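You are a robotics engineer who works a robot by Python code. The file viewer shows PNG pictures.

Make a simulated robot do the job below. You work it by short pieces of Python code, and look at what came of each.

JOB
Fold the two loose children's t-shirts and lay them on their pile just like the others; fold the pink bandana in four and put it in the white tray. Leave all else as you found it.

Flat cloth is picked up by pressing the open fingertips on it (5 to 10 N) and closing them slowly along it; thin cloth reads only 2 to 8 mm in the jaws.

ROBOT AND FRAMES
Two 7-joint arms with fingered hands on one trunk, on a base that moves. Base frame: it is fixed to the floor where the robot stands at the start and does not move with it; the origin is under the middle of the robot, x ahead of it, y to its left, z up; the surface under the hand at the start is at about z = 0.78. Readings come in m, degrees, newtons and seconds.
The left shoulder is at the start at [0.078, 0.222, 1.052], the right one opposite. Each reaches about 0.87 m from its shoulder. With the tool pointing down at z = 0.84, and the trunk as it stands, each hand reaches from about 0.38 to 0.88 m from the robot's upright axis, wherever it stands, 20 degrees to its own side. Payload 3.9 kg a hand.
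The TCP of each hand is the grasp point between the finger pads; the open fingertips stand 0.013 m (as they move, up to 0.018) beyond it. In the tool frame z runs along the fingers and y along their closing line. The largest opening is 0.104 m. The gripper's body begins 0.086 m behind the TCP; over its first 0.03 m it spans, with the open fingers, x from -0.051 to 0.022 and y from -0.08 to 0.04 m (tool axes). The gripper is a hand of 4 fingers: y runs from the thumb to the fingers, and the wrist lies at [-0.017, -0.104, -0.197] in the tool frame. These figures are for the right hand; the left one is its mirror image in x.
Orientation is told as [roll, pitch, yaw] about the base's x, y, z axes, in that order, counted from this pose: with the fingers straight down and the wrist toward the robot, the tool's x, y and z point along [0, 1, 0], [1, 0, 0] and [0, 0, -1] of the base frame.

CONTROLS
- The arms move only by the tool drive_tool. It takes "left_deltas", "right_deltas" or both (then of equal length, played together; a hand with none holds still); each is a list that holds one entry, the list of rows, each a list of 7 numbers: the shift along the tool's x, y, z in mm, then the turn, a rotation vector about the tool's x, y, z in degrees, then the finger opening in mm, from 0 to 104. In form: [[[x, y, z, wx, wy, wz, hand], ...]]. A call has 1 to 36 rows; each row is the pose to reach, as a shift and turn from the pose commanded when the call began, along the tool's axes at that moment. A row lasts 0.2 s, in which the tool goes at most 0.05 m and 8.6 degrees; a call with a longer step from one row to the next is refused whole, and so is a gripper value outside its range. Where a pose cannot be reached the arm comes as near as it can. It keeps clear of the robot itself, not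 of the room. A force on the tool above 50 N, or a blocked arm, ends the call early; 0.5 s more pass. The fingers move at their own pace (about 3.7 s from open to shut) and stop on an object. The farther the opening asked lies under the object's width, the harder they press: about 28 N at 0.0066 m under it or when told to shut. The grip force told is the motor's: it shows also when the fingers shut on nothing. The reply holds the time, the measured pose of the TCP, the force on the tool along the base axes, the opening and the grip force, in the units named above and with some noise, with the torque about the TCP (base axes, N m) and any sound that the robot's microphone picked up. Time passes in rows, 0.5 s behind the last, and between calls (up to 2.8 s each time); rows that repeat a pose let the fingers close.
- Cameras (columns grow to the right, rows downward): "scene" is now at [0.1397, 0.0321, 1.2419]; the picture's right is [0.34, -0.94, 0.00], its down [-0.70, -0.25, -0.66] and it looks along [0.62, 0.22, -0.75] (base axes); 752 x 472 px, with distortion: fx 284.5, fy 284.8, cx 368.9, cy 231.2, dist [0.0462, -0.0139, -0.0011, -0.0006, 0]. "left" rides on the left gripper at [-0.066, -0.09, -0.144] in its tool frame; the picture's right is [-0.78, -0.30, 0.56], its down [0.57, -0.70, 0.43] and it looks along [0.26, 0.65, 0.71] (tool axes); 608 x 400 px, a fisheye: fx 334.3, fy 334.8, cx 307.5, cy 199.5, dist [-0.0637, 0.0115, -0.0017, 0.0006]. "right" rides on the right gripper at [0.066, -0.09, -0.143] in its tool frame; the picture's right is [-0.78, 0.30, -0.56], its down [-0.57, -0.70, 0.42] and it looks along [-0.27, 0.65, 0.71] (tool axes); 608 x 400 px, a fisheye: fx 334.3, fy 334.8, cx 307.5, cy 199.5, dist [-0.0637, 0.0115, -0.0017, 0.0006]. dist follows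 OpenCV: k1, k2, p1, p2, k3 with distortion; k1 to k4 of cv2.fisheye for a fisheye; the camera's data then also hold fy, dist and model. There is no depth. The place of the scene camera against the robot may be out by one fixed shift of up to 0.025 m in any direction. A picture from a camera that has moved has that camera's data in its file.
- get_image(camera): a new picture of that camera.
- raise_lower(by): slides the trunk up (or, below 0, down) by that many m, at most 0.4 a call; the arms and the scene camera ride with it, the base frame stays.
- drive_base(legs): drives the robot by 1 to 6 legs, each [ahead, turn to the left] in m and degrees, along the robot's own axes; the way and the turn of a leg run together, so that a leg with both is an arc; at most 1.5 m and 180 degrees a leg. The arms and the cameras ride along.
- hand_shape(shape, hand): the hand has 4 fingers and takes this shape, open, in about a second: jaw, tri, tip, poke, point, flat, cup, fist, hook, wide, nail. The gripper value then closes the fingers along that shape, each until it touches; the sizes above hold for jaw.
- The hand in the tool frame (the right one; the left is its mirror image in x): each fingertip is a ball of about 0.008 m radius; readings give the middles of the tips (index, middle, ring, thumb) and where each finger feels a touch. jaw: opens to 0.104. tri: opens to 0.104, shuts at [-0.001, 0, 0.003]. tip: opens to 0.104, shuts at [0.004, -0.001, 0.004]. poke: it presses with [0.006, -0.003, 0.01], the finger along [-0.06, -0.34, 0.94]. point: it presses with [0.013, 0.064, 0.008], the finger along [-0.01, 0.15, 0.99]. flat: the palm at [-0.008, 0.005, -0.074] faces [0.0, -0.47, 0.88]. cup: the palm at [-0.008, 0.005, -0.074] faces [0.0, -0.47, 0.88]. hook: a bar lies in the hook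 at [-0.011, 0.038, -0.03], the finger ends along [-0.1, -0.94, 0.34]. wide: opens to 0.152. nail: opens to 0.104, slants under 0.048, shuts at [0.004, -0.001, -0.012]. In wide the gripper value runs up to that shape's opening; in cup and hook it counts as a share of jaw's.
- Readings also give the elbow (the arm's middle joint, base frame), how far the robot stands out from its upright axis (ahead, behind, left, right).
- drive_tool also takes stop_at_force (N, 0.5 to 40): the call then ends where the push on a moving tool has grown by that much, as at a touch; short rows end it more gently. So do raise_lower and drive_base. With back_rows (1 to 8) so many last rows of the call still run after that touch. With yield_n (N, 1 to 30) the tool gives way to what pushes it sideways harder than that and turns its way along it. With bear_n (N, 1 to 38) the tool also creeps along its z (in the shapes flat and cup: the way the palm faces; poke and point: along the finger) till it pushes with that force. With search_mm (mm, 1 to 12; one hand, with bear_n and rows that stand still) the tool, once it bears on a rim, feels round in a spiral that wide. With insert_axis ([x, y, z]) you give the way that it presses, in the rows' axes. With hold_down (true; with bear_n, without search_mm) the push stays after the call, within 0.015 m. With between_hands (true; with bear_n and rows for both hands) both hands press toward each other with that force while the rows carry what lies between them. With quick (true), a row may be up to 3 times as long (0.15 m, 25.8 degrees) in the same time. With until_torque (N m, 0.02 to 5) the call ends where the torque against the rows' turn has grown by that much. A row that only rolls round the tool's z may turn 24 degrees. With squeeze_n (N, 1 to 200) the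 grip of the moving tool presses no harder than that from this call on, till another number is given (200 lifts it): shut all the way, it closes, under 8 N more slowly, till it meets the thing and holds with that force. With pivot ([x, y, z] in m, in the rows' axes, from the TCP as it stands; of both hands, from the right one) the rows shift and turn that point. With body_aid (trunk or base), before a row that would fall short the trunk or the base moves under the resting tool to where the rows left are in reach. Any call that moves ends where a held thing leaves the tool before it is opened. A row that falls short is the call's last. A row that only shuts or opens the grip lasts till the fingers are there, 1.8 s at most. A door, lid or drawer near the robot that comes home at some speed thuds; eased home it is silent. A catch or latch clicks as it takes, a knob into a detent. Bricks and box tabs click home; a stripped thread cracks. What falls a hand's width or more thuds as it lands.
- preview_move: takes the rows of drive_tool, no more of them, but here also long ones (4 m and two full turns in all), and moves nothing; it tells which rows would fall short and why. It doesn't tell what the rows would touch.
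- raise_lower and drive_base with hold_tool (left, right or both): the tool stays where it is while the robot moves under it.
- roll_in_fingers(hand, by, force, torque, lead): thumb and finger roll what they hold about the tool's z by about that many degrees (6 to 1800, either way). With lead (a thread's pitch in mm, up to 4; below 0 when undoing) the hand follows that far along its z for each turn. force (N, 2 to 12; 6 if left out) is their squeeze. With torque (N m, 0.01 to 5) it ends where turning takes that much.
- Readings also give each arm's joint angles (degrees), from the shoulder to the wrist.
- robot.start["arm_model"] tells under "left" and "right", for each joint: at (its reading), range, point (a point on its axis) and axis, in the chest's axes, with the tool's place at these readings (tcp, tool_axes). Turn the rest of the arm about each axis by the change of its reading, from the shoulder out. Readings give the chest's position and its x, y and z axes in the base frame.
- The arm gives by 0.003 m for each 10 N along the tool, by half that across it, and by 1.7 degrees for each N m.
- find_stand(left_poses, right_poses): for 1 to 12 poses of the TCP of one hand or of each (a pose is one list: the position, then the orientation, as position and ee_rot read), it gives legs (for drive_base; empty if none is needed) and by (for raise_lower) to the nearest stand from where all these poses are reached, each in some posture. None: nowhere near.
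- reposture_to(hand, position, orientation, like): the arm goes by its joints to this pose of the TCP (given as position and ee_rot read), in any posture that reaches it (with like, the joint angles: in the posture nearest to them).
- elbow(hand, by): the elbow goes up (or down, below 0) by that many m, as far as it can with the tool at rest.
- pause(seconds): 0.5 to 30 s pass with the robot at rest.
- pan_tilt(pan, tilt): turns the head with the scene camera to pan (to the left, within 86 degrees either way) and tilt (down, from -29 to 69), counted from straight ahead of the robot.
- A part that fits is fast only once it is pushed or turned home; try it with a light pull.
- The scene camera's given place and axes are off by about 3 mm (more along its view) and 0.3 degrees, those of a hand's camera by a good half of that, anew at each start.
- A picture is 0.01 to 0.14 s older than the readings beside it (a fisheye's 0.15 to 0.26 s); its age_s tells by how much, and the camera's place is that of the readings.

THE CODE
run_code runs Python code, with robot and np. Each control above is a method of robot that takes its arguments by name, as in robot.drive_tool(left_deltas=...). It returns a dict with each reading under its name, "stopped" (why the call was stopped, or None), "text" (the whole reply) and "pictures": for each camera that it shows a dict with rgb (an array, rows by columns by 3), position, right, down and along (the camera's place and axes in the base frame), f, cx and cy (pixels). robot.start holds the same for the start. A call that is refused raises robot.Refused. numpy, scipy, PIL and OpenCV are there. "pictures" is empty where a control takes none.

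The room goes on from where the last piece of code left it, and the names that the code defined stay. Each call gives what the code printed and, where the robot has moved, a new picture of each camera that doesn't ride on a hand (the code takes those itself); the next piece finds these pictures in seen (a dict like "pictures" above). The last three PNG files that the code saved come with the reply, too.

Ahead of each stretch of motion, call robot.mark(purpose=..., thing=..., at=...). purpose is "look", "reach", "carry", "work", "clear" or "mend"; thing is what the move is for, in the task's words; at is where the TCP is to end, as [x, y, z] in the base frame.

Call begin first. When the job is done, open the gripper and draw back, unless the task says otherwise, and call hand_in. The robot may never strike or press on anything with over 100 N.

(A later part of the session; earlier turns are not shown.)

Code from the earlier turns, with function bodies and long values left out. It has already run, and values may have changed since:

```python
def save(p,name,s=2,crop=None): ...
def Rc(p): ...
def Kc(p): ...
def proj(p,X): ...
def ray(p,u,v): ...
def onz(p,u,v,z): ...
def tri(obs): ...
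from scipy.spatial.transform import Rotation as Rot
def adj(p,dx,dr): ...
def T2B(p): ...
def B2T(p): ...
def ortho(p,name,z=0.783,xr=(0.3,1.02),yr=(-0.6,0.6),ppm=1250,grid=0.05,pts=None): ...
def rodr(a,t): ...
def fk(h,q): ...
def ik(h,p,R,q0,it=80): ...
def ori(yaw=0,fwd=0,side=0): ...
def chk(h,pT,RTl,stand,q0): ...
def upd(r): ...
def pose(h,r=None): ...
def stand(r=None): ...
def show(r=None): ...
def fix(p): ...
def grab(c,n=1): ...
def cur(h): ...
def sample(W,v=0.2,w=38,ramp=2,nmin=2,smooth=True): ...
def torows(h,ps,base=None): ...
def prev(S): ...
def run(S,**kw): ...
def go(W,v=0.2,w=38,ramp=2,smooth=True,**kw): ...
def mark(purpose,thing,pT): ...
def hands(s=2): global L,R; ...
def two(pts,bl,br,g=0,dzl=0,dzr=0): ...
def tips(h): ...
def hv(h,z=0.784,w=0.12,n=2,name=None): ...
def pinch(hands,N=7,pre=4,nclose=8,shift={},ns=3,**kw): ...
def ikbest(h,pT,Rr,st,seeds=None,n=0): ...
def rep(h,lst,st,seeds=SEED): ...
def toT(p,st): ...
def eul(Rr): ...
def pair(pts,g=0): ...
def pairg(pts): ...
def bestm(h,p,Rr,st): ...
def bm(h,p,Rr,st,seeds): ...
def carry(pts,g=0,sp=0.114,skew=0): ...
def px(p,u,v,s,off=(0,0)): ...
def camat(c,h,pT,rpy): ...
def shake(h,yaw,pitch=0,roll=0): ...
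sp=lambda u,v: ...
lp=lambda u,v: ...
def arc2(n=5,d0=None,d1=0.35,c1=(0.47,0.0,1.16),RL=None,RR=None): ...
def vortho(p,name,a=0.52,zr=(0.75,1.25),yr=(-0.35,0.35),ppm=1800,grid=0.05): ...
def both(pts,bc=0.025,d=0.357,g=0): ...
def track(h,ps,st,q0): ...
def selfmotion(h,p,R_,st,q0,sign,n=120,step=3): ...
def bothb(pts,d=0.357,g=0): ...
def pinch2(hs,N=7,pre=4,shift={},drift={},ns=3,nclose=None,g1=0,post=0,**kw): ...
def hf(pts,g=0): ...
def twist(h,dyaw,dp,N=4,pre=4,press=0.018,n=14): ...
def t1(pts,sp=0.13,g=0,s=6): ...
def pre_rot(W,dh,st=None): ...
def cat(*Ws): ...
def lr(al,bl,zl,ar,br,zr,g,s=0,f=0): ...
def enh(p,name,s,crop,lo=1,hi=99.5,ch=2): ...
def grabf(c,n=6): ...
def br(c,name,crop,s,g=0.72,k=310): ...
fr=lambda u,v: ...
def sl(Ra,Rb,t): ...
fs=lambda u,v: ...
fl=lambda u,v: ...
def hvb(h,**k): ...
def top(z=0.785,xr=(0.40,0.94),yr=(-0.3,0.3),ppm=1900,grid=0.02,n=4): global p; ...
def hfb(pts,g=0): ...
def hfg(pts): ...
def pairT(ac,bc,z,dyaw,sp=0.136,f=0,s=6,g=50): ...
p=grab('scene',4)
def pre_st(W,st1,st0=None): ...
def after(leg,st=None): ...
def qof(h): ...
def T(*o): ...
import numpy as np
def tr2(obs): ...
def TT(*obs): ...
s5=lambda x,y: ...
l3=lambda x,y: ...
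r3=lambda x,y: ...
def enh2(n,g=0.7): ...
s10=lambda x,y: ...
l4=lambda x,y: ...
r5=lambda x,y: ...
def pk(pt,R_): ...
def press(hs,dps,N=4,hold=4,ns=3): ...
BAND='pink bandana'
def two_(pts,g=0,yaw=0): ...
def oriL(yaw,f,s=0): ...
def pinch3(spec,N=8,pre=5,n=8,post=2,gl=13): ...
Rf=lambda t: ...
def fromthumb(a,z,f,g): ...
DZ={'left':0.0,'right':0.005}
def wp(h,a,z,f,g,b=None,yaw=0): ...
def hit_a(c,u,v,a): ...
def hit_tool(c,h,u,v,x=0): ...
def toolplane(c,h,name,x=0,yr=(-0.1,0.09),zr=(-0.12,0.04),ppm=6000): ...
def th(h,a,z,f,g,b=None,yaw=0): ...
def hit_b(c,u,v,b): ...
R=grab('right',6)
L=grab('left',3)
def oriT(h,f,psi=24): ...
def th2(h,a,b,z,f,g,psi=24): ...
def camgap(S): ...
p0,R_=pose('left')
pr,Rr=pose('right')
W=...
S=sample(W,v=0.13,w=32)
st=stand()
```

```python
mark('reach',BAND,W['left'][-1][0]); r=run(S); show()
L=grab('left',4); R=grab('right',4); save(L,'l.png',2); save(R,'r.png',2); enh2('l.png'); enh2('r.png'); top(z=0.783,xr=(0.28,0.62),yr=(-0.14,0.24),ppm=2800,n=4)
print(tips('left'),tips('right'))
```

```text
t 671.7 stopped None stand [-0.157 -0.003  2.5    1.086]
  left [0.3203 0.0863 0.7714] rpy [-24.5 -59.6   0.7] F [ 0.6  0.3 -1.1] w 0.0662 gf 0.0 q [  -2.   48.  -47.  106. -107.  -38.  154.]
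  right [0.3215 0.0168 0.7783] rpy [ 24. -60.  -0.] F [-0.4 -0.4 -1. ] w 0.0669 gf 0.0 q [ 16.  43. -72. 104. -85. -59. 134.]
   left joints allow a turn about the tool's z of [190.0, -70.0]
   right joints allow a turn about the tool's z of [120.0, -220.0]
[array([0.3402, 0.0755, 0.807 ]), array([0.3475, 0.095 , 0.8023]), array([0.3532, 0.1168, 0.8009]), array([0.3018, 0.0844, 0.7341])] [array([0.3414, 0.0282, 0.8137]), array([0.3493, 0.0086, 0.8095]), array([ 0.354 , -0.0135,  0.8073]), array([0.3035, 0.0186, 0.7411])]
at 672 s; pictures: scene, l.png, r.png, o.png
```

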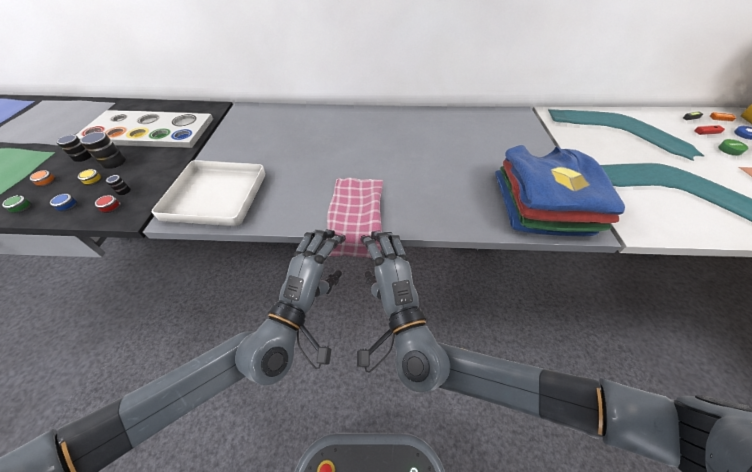

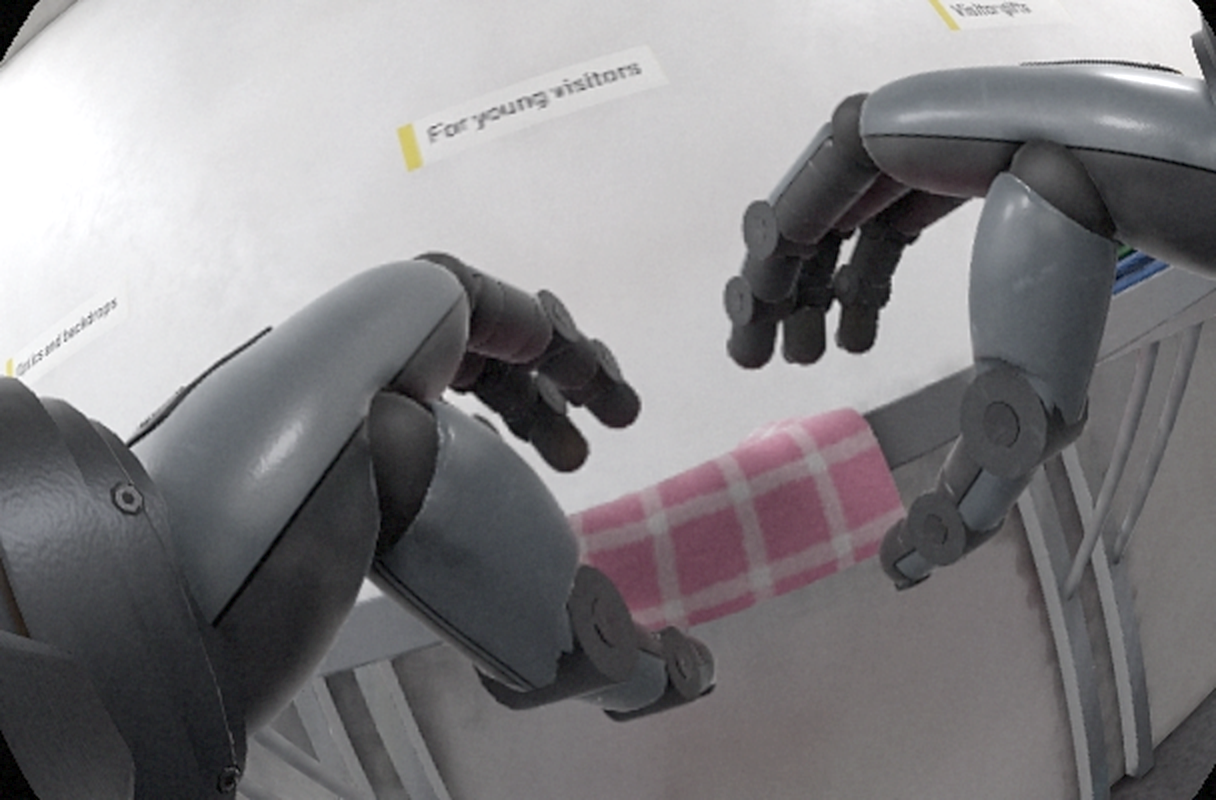

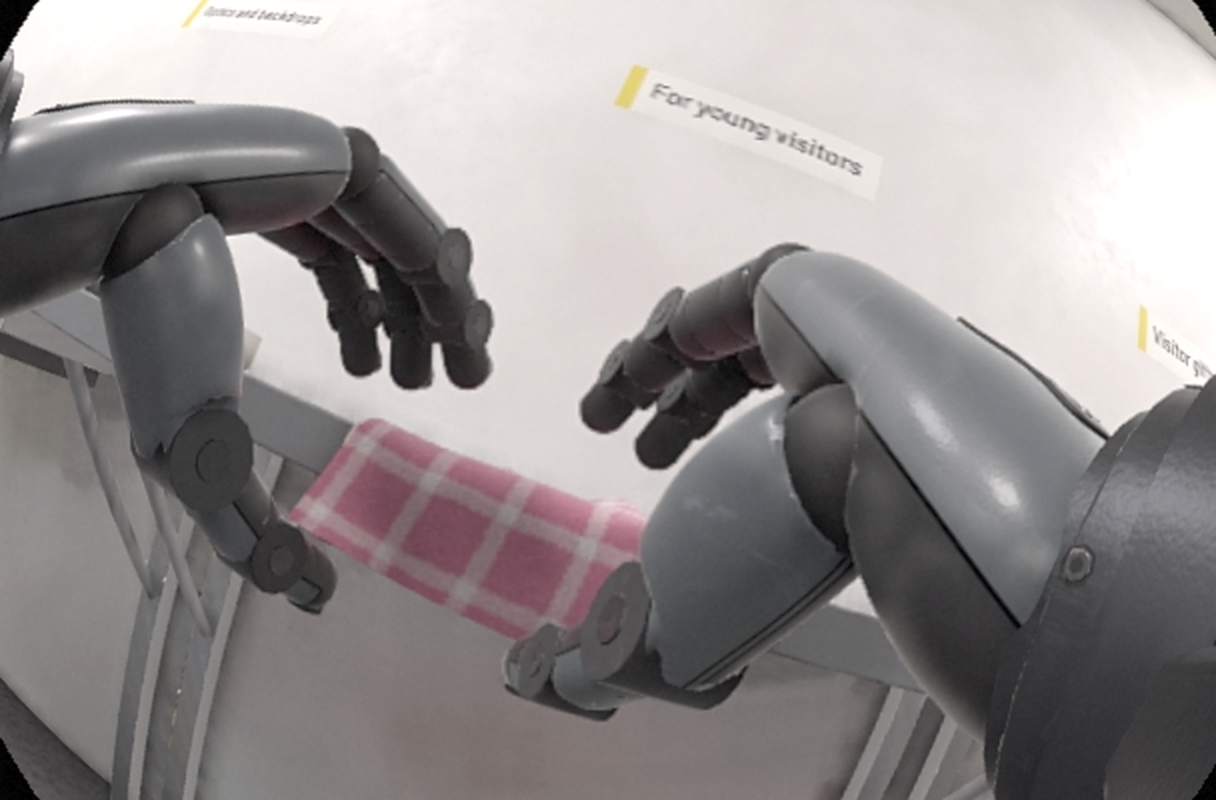

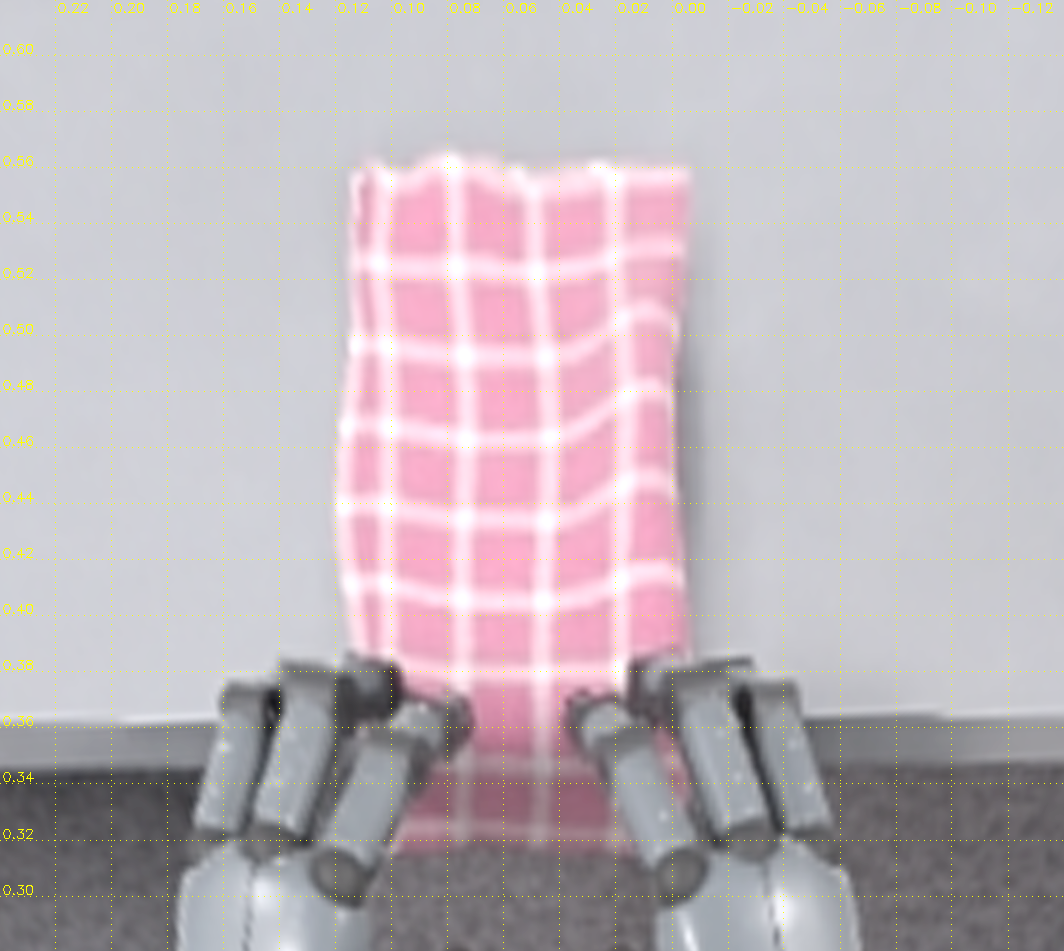

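```python
for l,r_ in [((672,610),(385,555)),((762,580),(462,593)),((843,545),(548,628)),((585,550),(365,445)),((657,520),(432,483)),((740,490),(508,515)),((815,460),(590,545)),((676,625),(376,570)),((766,597),(453,608))]: print(TT((L,l[0]/2,l[1]/2),(R,r_[0]/2,r_[1]/2)))
c=p
for v,l,r_ in []: pass
for a in (0.345,0.352): print(a,'Lcorner',hit_a(R,290/2,517/2,a),'R edge',hit_a(L,905/2,510/2,a),hit_a(L,880/2,553/2,a),'mid edge L',hit_a(L,766/2,597/2,a),'R',hit_a(R,453/2,608/2,a))
br(L,'l.png',(270,190,480,340),6); br(R,'r.png',(125,195,335,345),6)
```

```text
(array([0.345, 0.081, 0.743]), [0.0004, 0.0004])
(array([0.34 , 0.053, 0.743]), [0.0008, 0.0008])
(array([0.34 , 0.025, 0.743]), [0.001, 0.001])
(array([0.341, 0.1  , 0.772]), [0.0019, 0.0019])
(array([0.348, 0.076, 0.771]), [0.0001, 0.0001])
(array([0.344, 0.049, 0.771]), [0.0005, 0.0005])
(array([0.346, 0.022, 0.771]), [0.0009, 0.0009])
(array([0.343, 0.082, 0.738]), [0.0, 0.0])
(array([0.339, 0.053, 0.737]), [0.0008, 0.0008])
0.345 Lcorner [0.1181 0.7408] R edge [-0.0018  0.7425] [0.0119 0.733 ] mid edge L [0.0525 0.7354] R [0.0545 0.737 ]
0.352 Lcorner [0.1215 0.7395] R edge [-0.0046  0.7414] [0.0094 0.7316] mid edge L [0.0514 0.7341] R [0.0557 0.7356]
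at 672 s; pictures: l.png, r.png
```

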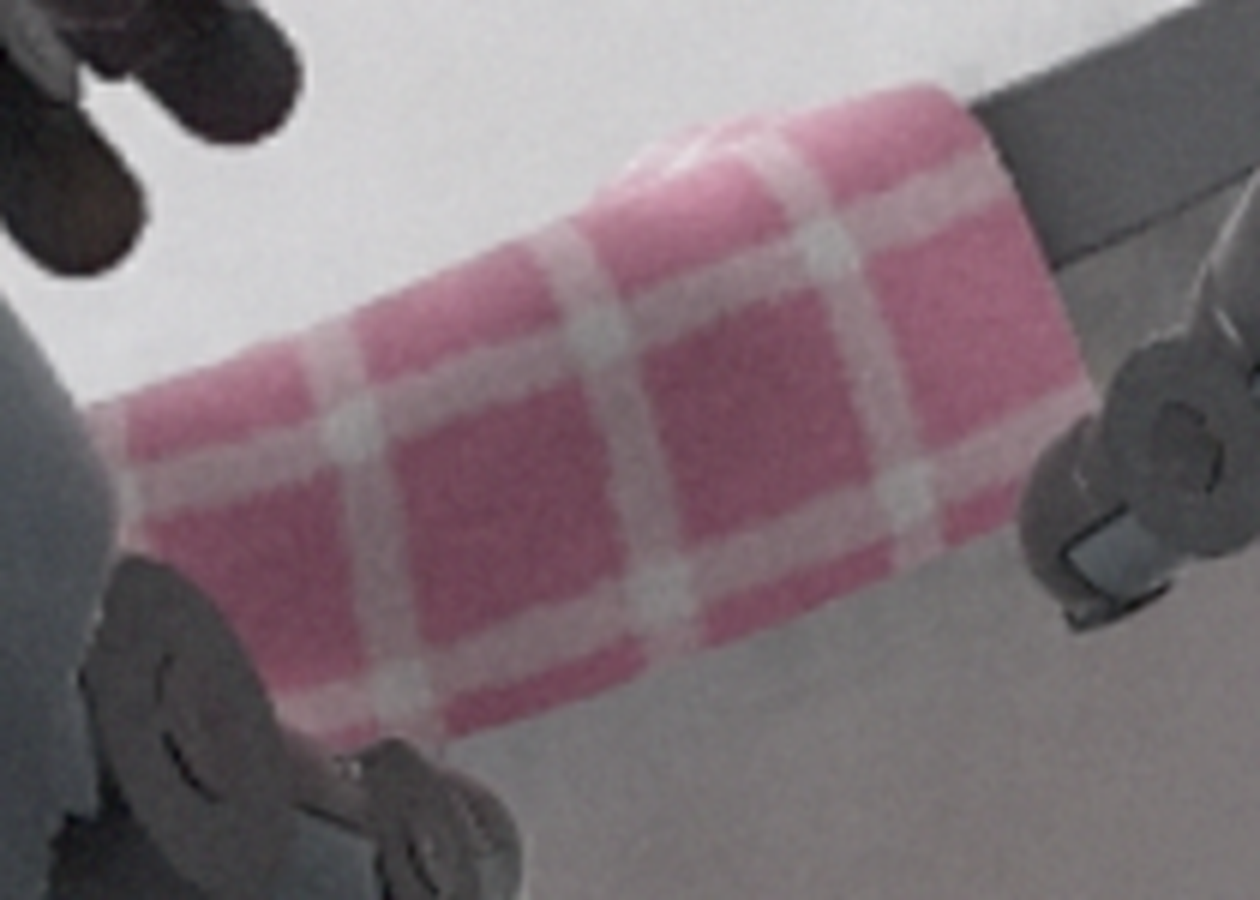

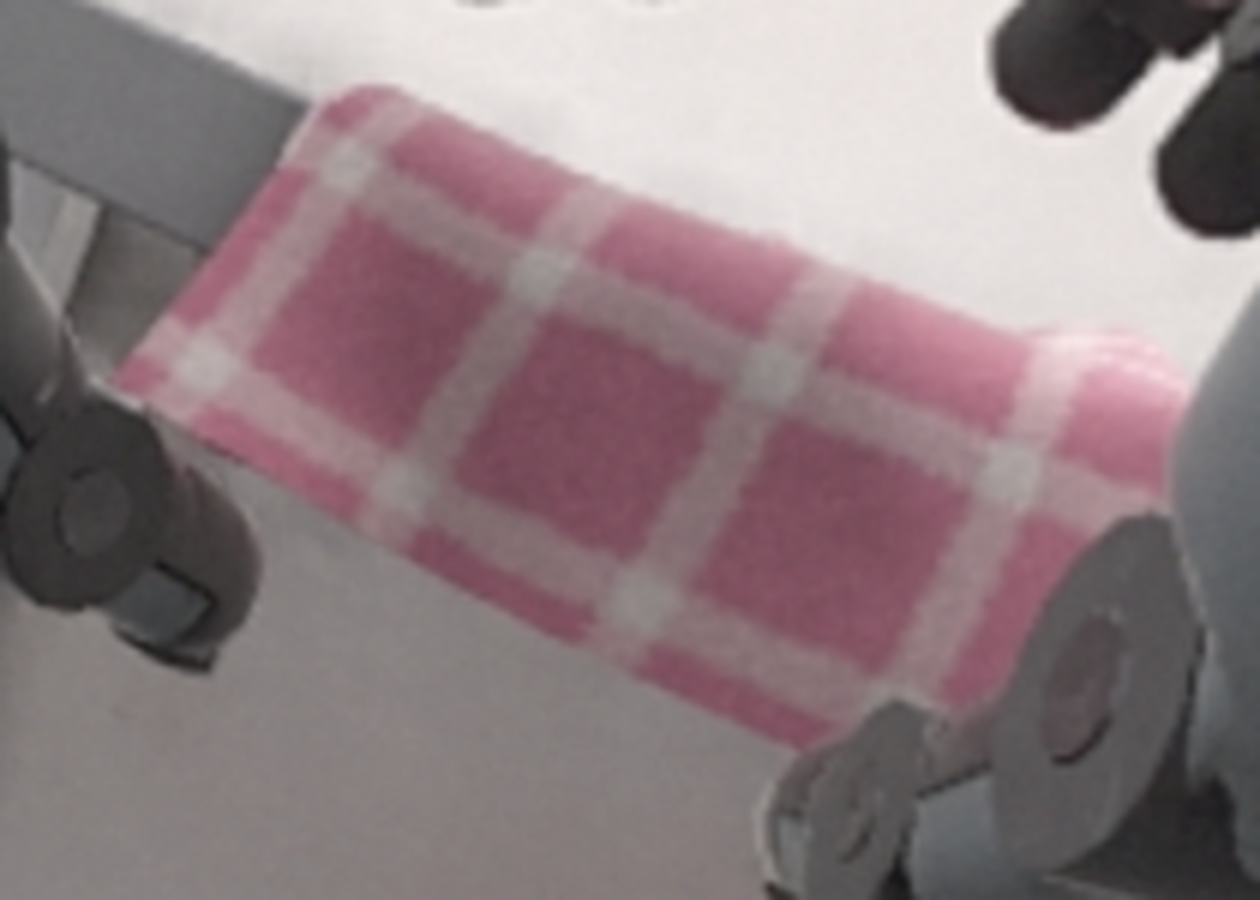

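```python
BG={'left':0.089,'right':0.021}; DT={'left':0.0,'right':0.0055}
path=[(0.322,0.717,65,76),(0.352,0.712,67,78),(0.371,0.716,67,77),(0.372,0.727,67,72),(0.358,0.7305,67,65),(0.347,0.741,67,55),(0.341,0.754,67,43)]
W={h:[th2(h,a,BG[h],z+DT[h],f,g) for a,z,f,g in path] for h in BG}
S=sample(W,v=[0.07,0.07,0.05,0.03,0.035,0.035,0.035],w=25); print(camgap(S)); r=prev(S)
if 'every row' in r['text']:
    mark('reach',BAND,W['left'][-1][0]); r=run(S); show()
    L=grab('left',6); R=grab('right',6); br(L,'l.png',(240,130,560,350),4,g=0.6,k=320); br(R,'r.png',(48,130,368,350),4,g=0.6,k=320); print(tips('left'),tips('right'))
    c=grab('scene',6); br(c,'s.png',(290,170,420,280),8)
```

```text
0.0654612233227373
15 rows; every row is in reach
left fingertips at the last pose, as now bent (base frame): [[0.324, 0.187, 0.821], [0.326, 0.209, 0.817], [0.324, 0.231, 0.816], [0.293, 0.188, 0.743]]
right fingertips at the last pose, as now bent (base frame): [[0.338, 0.141, 0.825], [0.352, 0.125, 0.823], [0.363, 0.106, 0.821], [0.314, 0.123, 0.749]]
t 675.1 stopped None stand [-0.157 -0.003  2.5    1.086]
  left [0.3503 0.0905 0.7827] rpy [-24.1 -66.8  -0.1] F [ 0.7  0.1 -1.2] w 0.0384 gf 0.1 q [   4.   47.  -48.  100. -114.  -43.  160.]
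  right [0.351  0.0204 0.7884] rpy [ 23.9 -67.2   0. ] F [-0.4 -0.7 -1.6] w 0.0422 gf 0.0 q [ 20.  41. -70.  97. -92. -60. 139.]
   left joints allow a turn about the tool's z of [200.0, -110.0]
   right joints allow a turn about the tool's z of [130.0, -270.0]
[array([0.3601, 0.0809, 0.8072]), array([0.3688, 0.0985, 0.8059]), array([0.3728, 0.1195, 0.8014]), array([0.342 , 0.0892, 0.7603])] [array([0.3622, 0.0298, 0.8146]), array([0.3697, 0.0125, 0.8125]), array([ 0.3739, -0.008 ,  0.8092]), array([0.3426, 0.0216, 0.7602])]
at 676 s; pictures: scene, l.png, r.png, s.png
```

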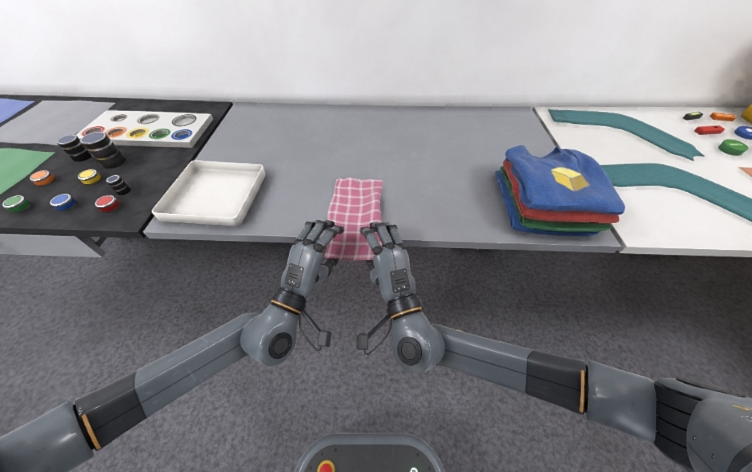

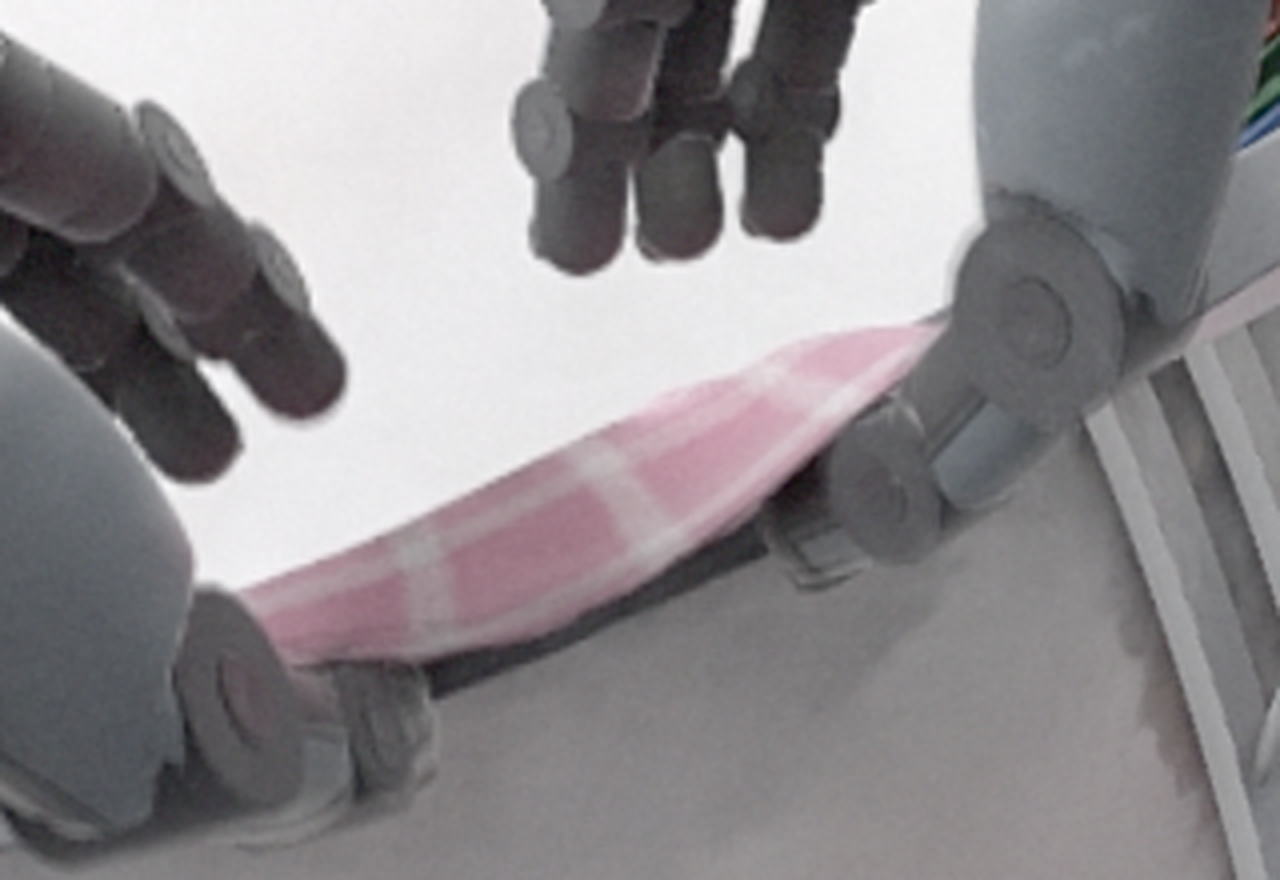

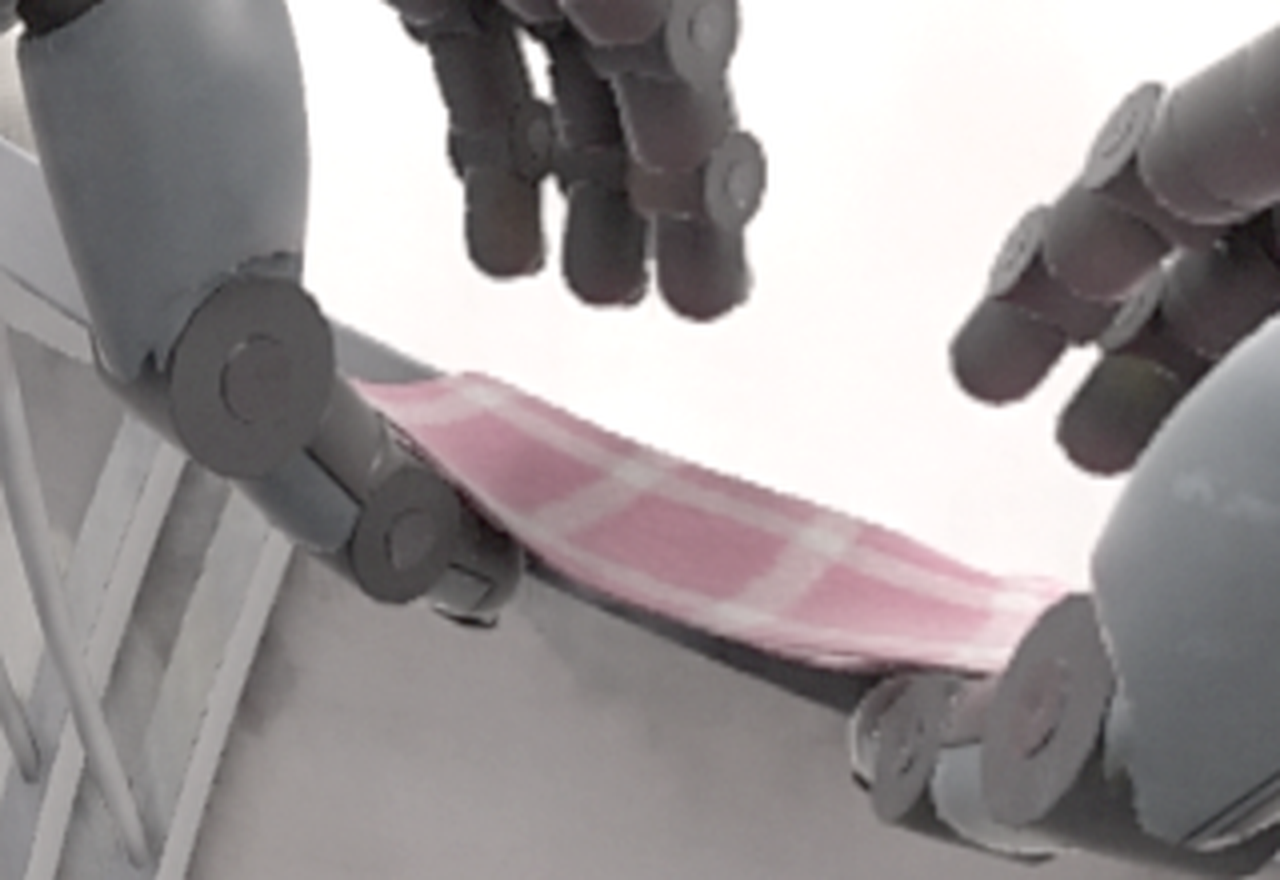

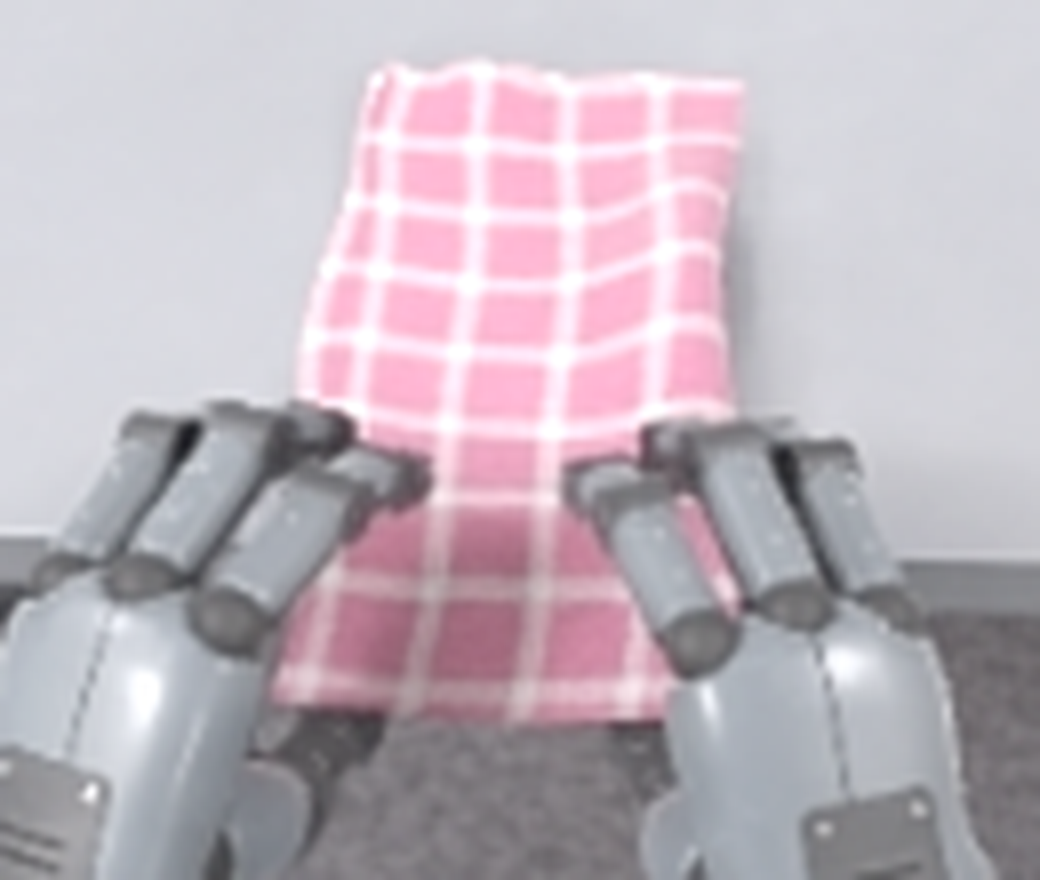

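```python
path=[(0.338,0.764,67,28),(0.336,0.772,67,13),(0.336,0.777,67,0)]
W={h:[th2(h,a,BG[h],z+DT[h],f,g) for a,z,f,g in path] for h in BG}
S=sample(W,v=0.035,w=25,ramp=0)
for h in S: S[h]+= [S[h][-1]]*2
mark('reach',BAND,W['left'][-1][0]); r=run(S); show()
L=grab('left',6); R=grab('right',6); br(L,'l.png',(240,130,560,350),4,g=0.7,k=300); br(R,'r.png',(48,130,368,350),4,g=0.7,k=300); print(tips('left'),tips('right'))
top(z=0.783,xr=(0.28,0.62),yr=(-0.14,0.24),ppm=2800,n=4)
```

```text
t 678.0 stopped None stand [-0.157 -0.003  2.5    1.086]
  left [0.3366 0.0903 0.7863] rpy [-24.1 -66.8   0.4] F [ 0.5 -0.3 -1.2] w 0.0 gf 27.6 q [   2.   48.  -48.  103. -113.  -43.  158.]
  right [0.3365 0.0192 0.7906] rpy [ 23.8 -66.8   0.2] F [-0.1  0.3 -1. ] w 0.0 gf 27.6 q [ 18.  42. -71. 100. -91. -61. 137.]
   left_mean force [0.42, 0.43, -1.27]
   right_mean force [-0.08, -0.22, -1.01]
   left joints allow a turn about the tool's z of [200.0, -120.0]
   right joints allow a turn about the tool's z of [130.0, -300.0]
[array([0.339, 0.082, 0.789]), array([0.3474, 0.099 , 0.7862]), array([0.3473, 0.117 , 0.782 ]), array([0.3352, 0.0882, 0.7742])] [array([0.3401, 0.0276, 0.7941]), array([0.3463, 0.0111, 0.7903]), array([ 0.3482, -0.0066,  0.7856]), array([0.3361, 0.0209, 0.7796])]
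at 678 s; pictures: scene, l.png, r.png, o.png
```

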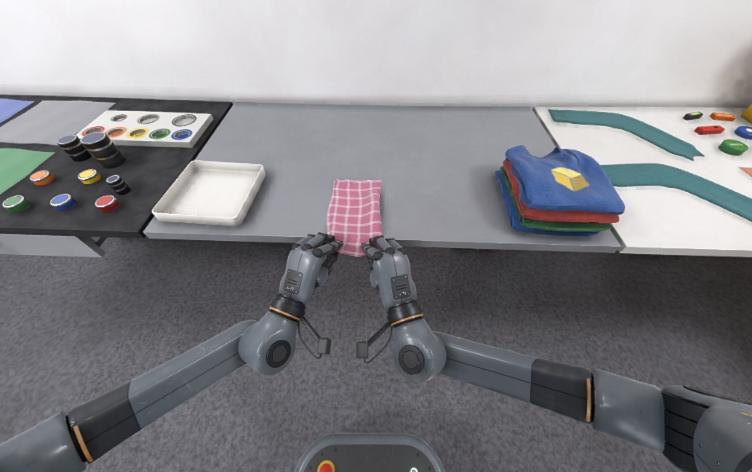

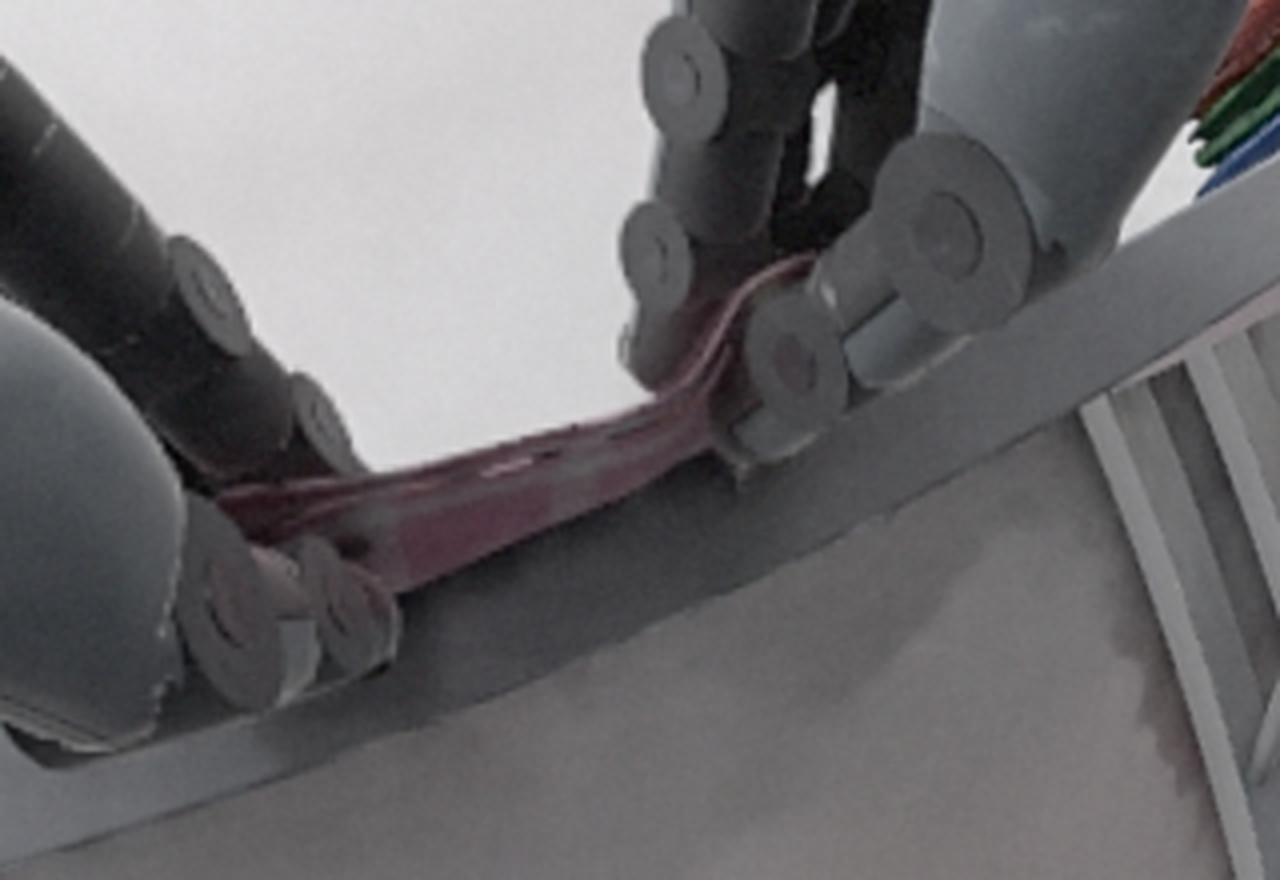

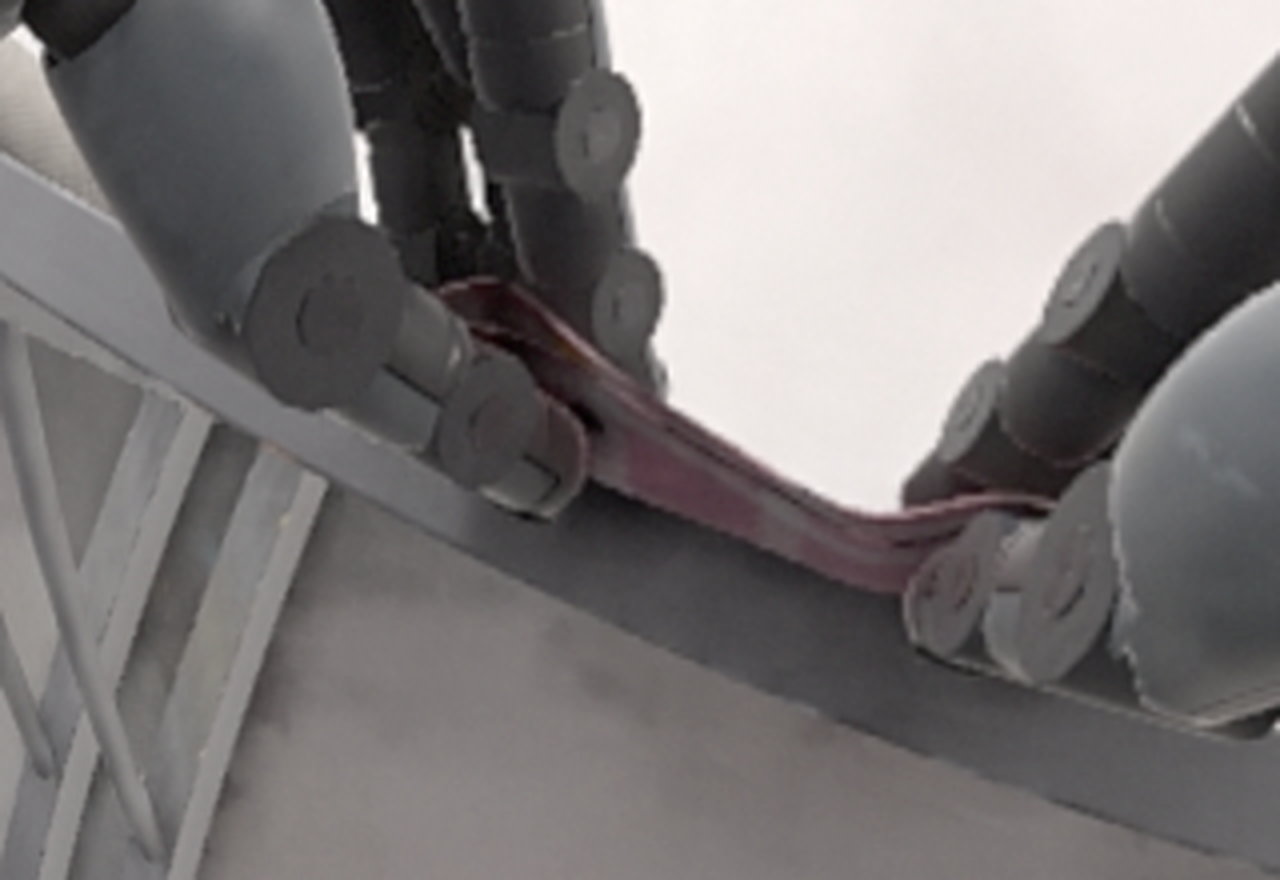

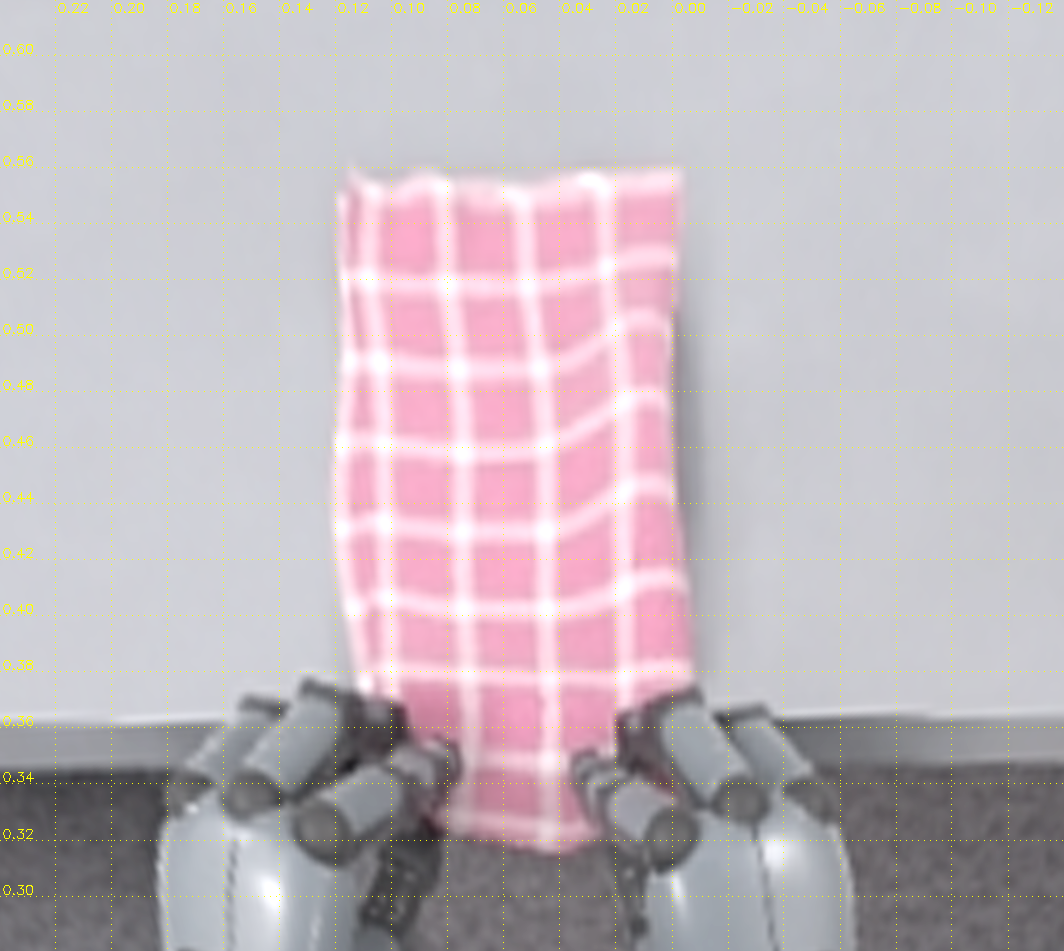

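```python
path=[(0.344,0.000,0.815,61),(0.365,0.001,0.848,47),(0.399,0.003,0.869,31),(0.439,0.005,0.874,13),(0.481,0.006,0.858,-7),(0.510,0.007,0.830,-24)]
B0={'left':0.0895,'right':0.020}
W={h:[((a,B0[h]+db,z+DZ[h]),oriT(h,f),0) for a,db,z,f in path] for h in B0}
S=sample(W,v=0.09,w=26); print(camgap(S)); r=prev(S)
if 'every row' in r['text']:
    mark('work',BAND,W['left'][-1][0]); r=run(S); show()
    hands(); enh2('l.png'); enh2('r.png'); top(z=0.783,xr=(0.34,0.66),yr=(-0.10,0.22),ppm=3000,n=4)
```

```text
0.06565807269653194
20 rows; every row is in reach
left fingertips at the last pose, as now bent (base frame): [[0.462, 0.24, 0.827], [0.454, 0.254, 0.82], [0.444, 0.271, 0.82], [0.446, 0.243, 0.832]]
right fingertips at the last pose, as now bent (base frame): [[0.477, 0.19, 0.834], [0.479, 0.174, 0.826], [0.48, 0.155, 0.824], [0.468, 0.179, 0.835]]
t 682.7 stopped None stand [-0.157 -0.003  2.5    1.085]
  left [0.5097 0.0956 0.8301] rpy [-23.9  23.8  -0.1] F [ 0.3 -1.4 -1.4] w 0.0 gf 27.9 q [ 66.  42. -59.  78.  80. -68.  54.]
  right [0.5099 0.027  0.8356] rpy [24.4 24.1  0.3] F [-0.4  1.8 -0.3] w 0.0 gf 27.9 q [ 62.  30. -50.  76.  66. -74.  64.]
   left joints allow a turn about the tool's z of [70.0, -40.0]
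   right joints allow a turn about the tool's z of [50.0, -80.0]
at 683 s; pictures: scene, l.png, r.png, o.png
```

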